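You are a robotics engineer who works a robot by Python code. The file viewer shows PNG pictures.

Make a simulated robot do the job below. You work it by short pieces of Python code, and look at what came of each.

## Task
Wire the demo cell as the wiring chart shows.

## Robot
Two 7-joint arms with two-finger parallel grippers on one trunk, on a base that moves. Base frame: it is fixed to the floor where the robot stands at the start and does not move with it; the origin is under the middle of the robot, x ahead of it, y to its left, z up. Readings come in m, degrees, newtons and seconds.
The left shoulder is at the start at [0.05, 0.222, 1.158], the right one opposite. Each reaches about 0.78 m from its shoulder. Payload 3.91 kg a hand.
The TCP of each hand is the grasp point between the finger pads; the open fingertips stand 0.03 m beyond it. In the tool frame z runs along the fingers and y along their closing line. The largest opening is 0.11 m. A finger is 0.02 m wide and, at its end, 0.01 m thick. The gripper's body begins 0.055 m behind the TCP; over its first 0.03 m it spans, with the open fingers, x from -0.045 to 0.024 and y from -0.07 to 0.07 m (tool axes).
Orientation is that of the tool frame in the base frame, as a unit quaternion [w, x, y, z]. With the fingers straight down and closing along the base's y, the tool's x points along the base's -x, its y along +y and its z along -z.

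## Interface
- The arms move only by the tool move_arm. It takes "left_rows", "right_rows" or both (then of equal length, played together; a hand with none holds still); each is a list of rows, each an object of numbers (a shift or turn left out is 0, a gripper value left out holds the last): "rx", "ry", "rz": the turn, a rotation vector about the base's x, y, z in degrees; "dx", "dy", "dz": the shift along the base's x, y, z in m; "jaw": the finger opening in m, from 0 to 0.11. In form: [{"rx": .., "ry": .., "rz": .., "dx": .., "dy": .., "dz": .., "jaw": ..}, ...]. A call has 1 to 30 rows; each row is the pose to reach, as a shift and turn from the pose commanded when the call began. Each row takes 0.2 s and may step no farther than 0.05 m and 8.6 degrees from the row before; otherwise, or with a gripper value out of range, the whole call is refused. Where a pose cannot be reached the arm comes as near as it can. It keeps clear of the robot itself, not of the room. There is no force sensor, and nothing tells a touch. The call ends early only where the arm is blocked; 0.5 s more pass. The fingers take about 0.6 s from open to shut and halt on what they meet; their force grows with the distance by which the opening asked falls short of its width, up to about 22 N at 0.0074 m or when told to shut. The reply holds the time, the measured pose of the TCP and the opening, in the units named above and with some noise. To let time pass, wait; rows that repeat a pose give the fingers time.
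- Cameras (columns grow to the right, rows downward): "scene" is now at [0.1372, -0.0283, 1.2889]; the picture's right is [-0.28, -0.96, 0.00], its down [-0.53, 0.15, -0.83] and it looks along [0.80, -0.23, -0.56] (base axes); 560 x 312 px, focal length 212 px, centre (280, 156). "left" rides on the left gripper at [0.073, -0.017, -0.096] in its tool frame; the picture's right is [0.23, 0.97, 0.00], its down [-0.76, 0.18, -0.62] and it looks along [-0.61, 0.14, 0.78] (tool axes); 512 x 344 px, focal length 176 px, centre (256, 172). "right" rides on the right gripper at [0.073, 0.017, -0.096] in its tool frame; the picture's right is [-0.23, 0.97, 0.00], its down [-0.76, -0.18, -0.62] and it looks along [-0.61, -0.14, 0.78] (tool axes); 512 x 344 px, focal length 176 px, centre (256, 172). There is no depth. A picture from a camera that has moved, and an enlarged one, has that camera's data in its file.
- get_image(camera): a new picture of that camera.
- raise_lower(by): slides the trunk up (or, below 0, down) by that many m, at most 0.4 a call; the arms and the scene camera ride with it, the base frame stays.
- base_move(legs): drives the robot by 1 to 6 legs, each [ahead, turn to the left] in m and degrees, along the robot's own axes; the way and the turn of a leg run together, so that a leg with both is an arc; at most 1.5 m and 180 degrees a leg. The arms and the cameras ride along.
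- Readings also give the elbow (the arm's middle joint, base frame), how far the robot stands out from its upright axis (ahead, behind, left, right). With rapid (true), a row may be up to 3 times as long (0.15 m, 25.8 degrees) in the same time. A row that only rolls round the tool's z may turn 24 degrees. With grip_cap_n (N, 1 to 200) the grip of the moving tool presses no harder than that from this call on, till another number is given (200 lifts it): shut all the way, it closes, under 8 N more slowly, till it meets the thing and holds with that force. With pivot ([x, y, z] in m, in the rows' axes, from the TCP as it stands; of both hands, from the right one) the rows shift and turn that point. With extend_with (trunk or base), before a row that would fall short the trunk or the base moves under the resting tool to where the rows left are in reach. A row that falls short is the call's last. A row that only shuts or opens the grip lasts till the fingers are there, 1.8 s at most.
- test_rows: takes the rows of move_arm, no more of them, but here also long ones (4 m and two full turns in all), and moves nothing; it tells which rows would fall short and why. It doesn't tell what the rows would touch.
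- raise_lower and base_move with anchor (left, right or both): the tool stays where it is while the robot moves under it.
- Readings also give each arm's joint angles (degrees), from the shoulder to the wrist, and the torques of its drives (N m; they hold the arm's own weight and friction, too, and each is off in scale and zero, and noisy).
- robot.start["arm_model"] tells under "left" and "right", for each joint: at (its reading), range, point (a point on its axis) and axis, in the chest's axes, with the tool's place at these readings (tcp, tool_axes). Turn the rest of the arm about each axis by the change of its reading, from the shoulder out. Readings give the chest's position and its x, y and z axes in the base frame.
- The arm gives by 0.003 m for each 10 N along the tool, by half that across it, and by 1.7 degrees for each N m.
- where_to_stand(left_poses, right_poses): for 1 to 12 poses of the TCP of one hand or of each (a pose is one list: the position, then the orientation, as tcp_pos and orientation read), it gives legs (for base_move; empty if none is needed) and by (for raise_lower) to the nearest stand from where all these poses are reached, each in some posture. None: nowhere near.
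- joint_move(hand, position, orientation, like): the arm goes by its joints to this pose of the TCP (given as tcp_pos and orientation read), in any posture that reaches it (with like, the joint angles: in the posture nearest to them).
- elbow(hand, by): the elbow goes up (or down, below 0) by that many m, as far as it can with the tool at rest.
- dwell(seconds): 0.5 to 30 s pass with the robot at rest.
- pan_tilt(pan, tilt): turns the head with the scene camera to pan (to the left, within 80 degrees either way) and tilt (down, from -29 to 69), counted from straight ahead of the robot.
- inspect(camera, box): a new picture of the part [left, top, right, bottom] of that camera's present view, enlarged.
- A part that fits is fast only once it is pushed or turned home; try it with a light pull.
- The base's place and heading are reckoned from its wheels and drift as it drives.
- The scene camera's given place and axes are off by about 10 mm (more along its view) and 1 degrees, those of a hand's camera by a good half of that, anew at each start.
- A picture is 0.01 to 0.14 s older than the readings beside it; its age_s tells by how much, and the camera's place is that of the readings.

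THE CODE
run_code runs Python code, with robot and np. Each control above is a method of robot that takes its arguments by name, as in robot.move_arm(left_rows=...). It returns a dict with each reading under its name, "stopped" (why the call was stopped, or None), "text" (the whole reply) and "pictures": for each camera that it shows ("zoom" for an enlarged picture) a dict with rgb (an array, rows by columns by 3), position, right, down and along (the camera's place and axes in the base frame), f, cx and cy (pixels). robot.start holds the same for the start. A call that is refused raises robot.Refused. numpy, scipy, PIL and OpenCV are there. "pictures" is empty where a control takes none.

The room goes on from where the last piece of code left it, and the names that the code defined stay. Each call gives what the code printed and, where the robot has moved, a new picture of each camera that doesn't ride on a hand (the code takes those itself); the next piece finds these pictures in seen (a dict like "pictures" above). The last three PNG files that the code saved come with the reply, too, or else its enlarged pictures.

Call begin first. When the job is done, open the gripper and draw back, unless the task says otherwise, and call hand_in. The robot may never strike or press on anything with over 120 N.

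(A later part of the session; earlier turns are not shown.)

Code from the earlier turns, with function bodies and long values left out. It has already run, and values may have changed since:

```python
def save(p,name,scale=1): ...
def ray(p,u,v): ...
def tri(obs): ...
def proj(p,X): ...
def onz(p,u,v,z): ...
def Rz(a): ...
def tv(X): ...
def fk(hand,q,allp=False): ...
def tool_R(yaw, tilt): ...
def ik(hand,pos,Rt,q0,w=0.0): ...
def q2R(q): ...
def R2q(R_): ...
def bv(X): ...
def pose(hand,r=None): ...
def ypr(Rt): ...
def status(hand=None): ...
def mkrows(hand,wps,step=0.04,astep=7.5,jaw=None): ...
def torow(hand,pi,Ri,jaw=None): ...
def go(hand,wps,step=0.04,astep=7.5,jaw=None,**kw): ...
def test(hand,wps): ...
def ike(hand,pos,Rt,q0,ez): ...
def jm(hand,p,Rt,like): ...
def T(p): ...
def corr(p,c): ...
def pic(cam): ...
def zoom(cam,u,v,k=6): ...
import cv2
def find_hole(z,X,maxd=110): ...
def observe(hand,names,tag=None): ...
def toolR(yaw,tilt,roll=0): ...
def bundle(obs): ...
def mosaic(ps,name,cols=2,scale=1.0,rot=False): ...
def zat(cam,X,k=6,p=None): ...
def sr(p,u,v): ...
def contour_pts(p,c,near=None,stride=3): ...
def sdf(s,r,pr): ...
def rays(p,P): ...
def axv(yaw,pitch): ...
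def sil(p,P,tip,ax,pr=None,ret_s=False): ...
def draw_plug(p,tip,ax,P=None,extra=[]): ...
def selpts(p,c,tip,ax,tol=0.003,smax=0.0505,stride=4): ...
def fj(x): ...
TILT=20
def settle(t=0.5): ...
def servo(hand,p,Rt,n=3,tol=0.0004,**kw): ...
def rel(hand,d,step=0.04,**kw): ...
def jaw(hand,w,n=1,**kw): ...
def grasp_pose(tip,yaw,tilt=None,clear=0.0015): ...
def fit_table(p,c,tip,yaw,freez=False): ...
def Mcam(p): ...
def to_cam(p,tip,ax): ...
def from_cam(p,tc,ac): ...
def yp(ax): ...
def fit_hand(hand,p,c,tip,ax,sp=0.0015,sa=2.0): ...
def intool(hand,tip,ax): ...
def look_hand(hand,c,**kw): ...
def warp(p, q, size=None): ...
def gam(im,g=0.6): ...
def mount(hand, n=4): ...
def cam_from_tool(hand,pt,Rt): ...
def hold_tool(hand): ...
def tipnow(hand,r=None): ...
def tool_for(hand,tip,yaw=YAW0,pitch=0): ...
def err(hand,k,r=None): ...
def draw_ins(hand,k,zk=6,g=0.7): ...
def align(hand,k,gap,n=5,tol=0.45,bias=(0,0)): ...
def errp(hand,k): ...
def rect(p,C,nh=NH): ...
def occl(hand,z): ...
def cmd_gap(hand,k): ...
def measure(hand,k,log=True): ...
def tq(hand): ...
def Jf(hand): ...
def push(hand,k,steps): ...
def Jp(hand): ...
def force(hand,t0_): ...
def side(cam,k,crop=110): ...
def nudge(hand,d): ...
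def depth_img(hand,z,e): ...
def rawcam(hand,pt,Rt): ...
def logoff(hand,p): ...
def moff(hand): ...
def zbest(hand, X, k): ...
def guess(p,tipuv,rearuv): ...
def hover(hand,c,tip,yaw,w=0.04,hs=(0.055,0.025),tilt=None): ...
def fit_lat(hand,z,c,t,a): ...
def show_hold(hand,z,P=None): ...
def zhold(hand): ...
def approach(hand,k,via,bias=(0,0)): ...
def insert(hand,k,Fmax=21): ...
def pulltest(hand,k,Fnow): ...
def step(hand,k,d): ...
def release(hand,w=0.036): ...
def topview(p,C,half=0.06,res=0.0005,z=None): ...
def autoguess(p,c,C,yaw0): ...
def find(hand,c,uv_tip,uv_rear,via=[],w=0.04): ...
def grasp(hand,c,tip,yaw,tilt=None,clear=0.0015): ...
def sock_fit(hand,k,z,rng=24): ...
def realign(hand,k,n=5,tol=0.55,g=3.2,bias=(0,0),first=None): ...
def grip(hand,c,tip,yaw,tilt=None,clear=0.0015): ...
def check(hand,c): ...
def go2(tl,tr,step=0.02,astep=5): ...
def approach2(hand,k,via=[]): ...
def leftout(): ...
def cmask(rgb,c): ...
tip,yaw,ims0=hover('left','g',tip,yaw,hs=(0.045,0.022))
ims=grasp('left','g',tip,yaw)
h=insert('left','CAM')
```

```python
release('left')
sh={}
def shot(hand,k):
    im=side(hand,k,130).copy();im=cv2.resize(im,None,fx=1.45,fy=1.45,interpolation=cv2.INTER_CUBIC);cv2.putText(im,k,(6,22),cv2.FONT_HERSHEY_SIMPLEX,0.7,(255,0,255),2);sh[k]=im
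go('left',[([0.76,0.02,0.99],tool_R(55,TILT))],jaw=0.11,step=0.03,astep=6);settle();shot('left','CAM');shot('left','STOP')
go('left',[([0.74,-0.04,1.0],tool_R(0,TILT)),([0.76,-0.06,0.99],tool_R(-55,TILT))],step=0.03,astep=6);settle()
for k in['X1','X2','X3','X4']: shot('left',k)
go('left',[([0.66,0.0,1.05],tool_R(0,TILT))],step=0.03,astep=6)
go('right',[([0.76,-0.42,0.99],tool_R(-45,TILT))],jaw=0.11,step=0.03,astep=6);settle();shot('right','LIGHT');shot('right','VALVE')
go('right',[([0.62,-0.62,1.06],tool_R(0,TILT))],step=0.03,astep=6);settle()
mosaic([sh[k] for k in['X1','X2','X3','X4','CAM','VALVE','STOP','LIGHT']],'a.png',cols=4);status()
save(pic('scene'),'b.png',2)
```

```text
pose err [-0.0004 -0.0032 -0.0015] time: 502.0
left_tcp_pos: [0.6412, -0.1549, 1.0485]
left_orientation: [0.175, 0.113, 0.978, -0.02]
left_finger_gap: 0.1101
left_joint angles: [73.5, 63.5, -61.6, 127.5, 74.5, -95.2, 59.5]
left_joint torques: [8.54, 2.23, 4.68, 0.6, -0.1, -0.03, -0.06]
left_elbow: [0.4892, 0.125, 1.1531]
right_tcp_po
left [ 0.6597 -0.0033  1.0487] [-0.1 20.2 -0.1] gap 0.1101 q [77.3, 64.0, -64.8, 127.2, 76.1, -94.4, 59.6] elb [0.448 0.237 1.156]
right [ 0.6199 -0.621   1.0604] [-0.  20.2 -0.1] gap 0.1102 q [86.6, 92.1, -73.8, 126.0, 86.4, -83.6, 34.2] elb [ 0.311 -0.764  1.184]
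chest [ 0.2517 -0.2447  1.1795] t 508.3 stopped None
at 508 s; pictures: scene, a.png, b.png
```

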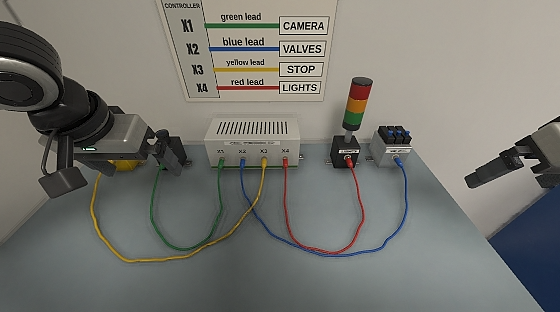

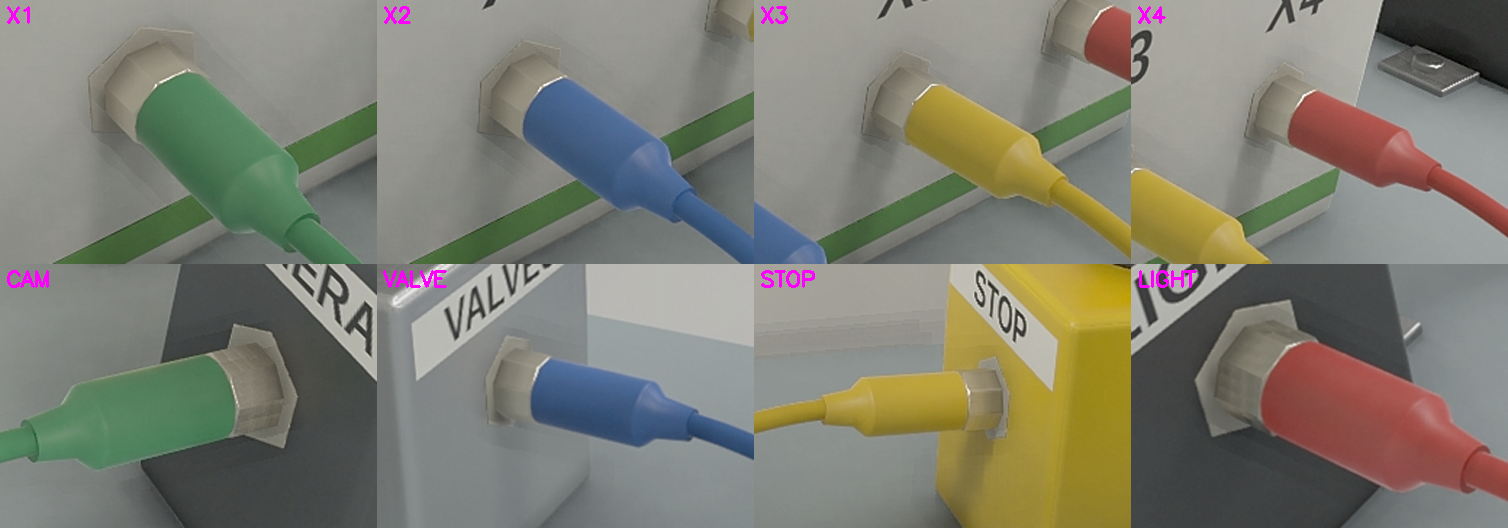

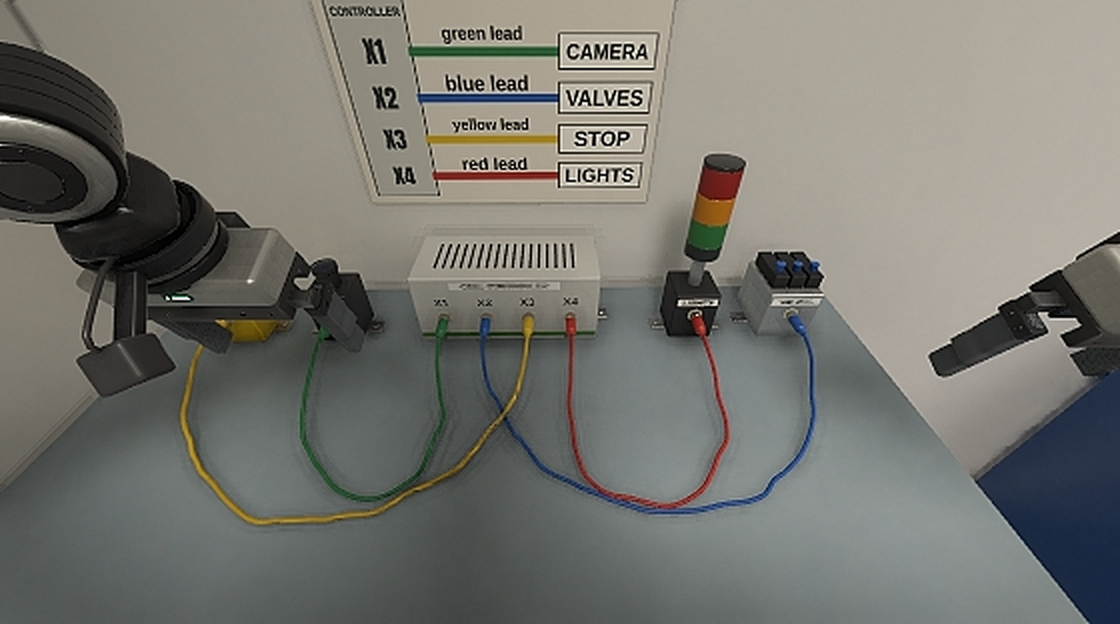

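```python
go('left',[([0.66,0.0,1.17],tool_R(0,10))],step=0.03)
go('right',[([0.62,-0.62,1.14],tool_R(0,10))],step=0.03)
settle(3);status();print(leftout())
save(pic('scene'),'b.png',2)
```

```text
left [ 0.661  -0.0012  1.1698] [ 0.  10.1 -0.1] gap 0.1101 q [102.5, 55.4, -69.6, 109.6, 99.4, -110.4, 56.3] elb [0.483 0.212 1.226]
right [ 0.6198 -0.6202  1.1414] [0.1 9.9 0.1] gap 0.1102 q [94.5, 79.8, -64.6, 113.0, 97.4, -108.8, 34.1] elb [ 0.369 -0.756  1.195]
chest [ 0.2518 -0.2445  1.1794] t 513.5 stopped None
0.285
at 513 s; pictures: scene, b.png
```

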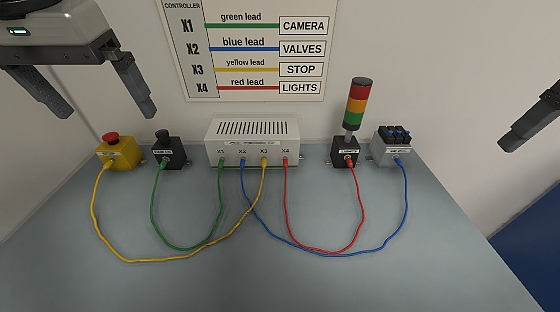

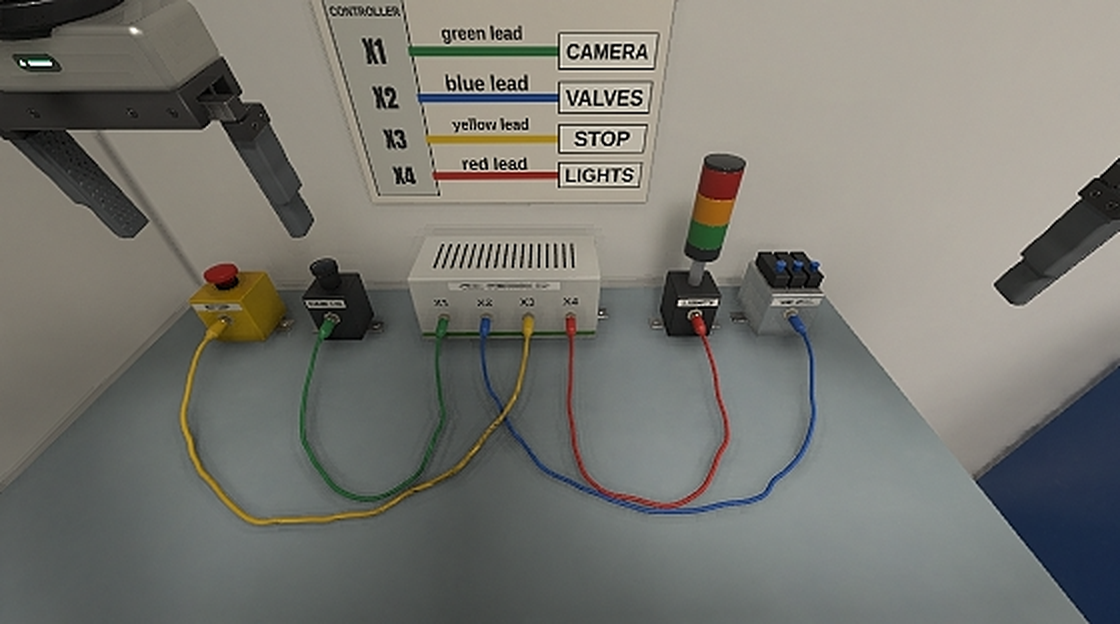

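Request:
hand_in()

```text
Handed in.
```

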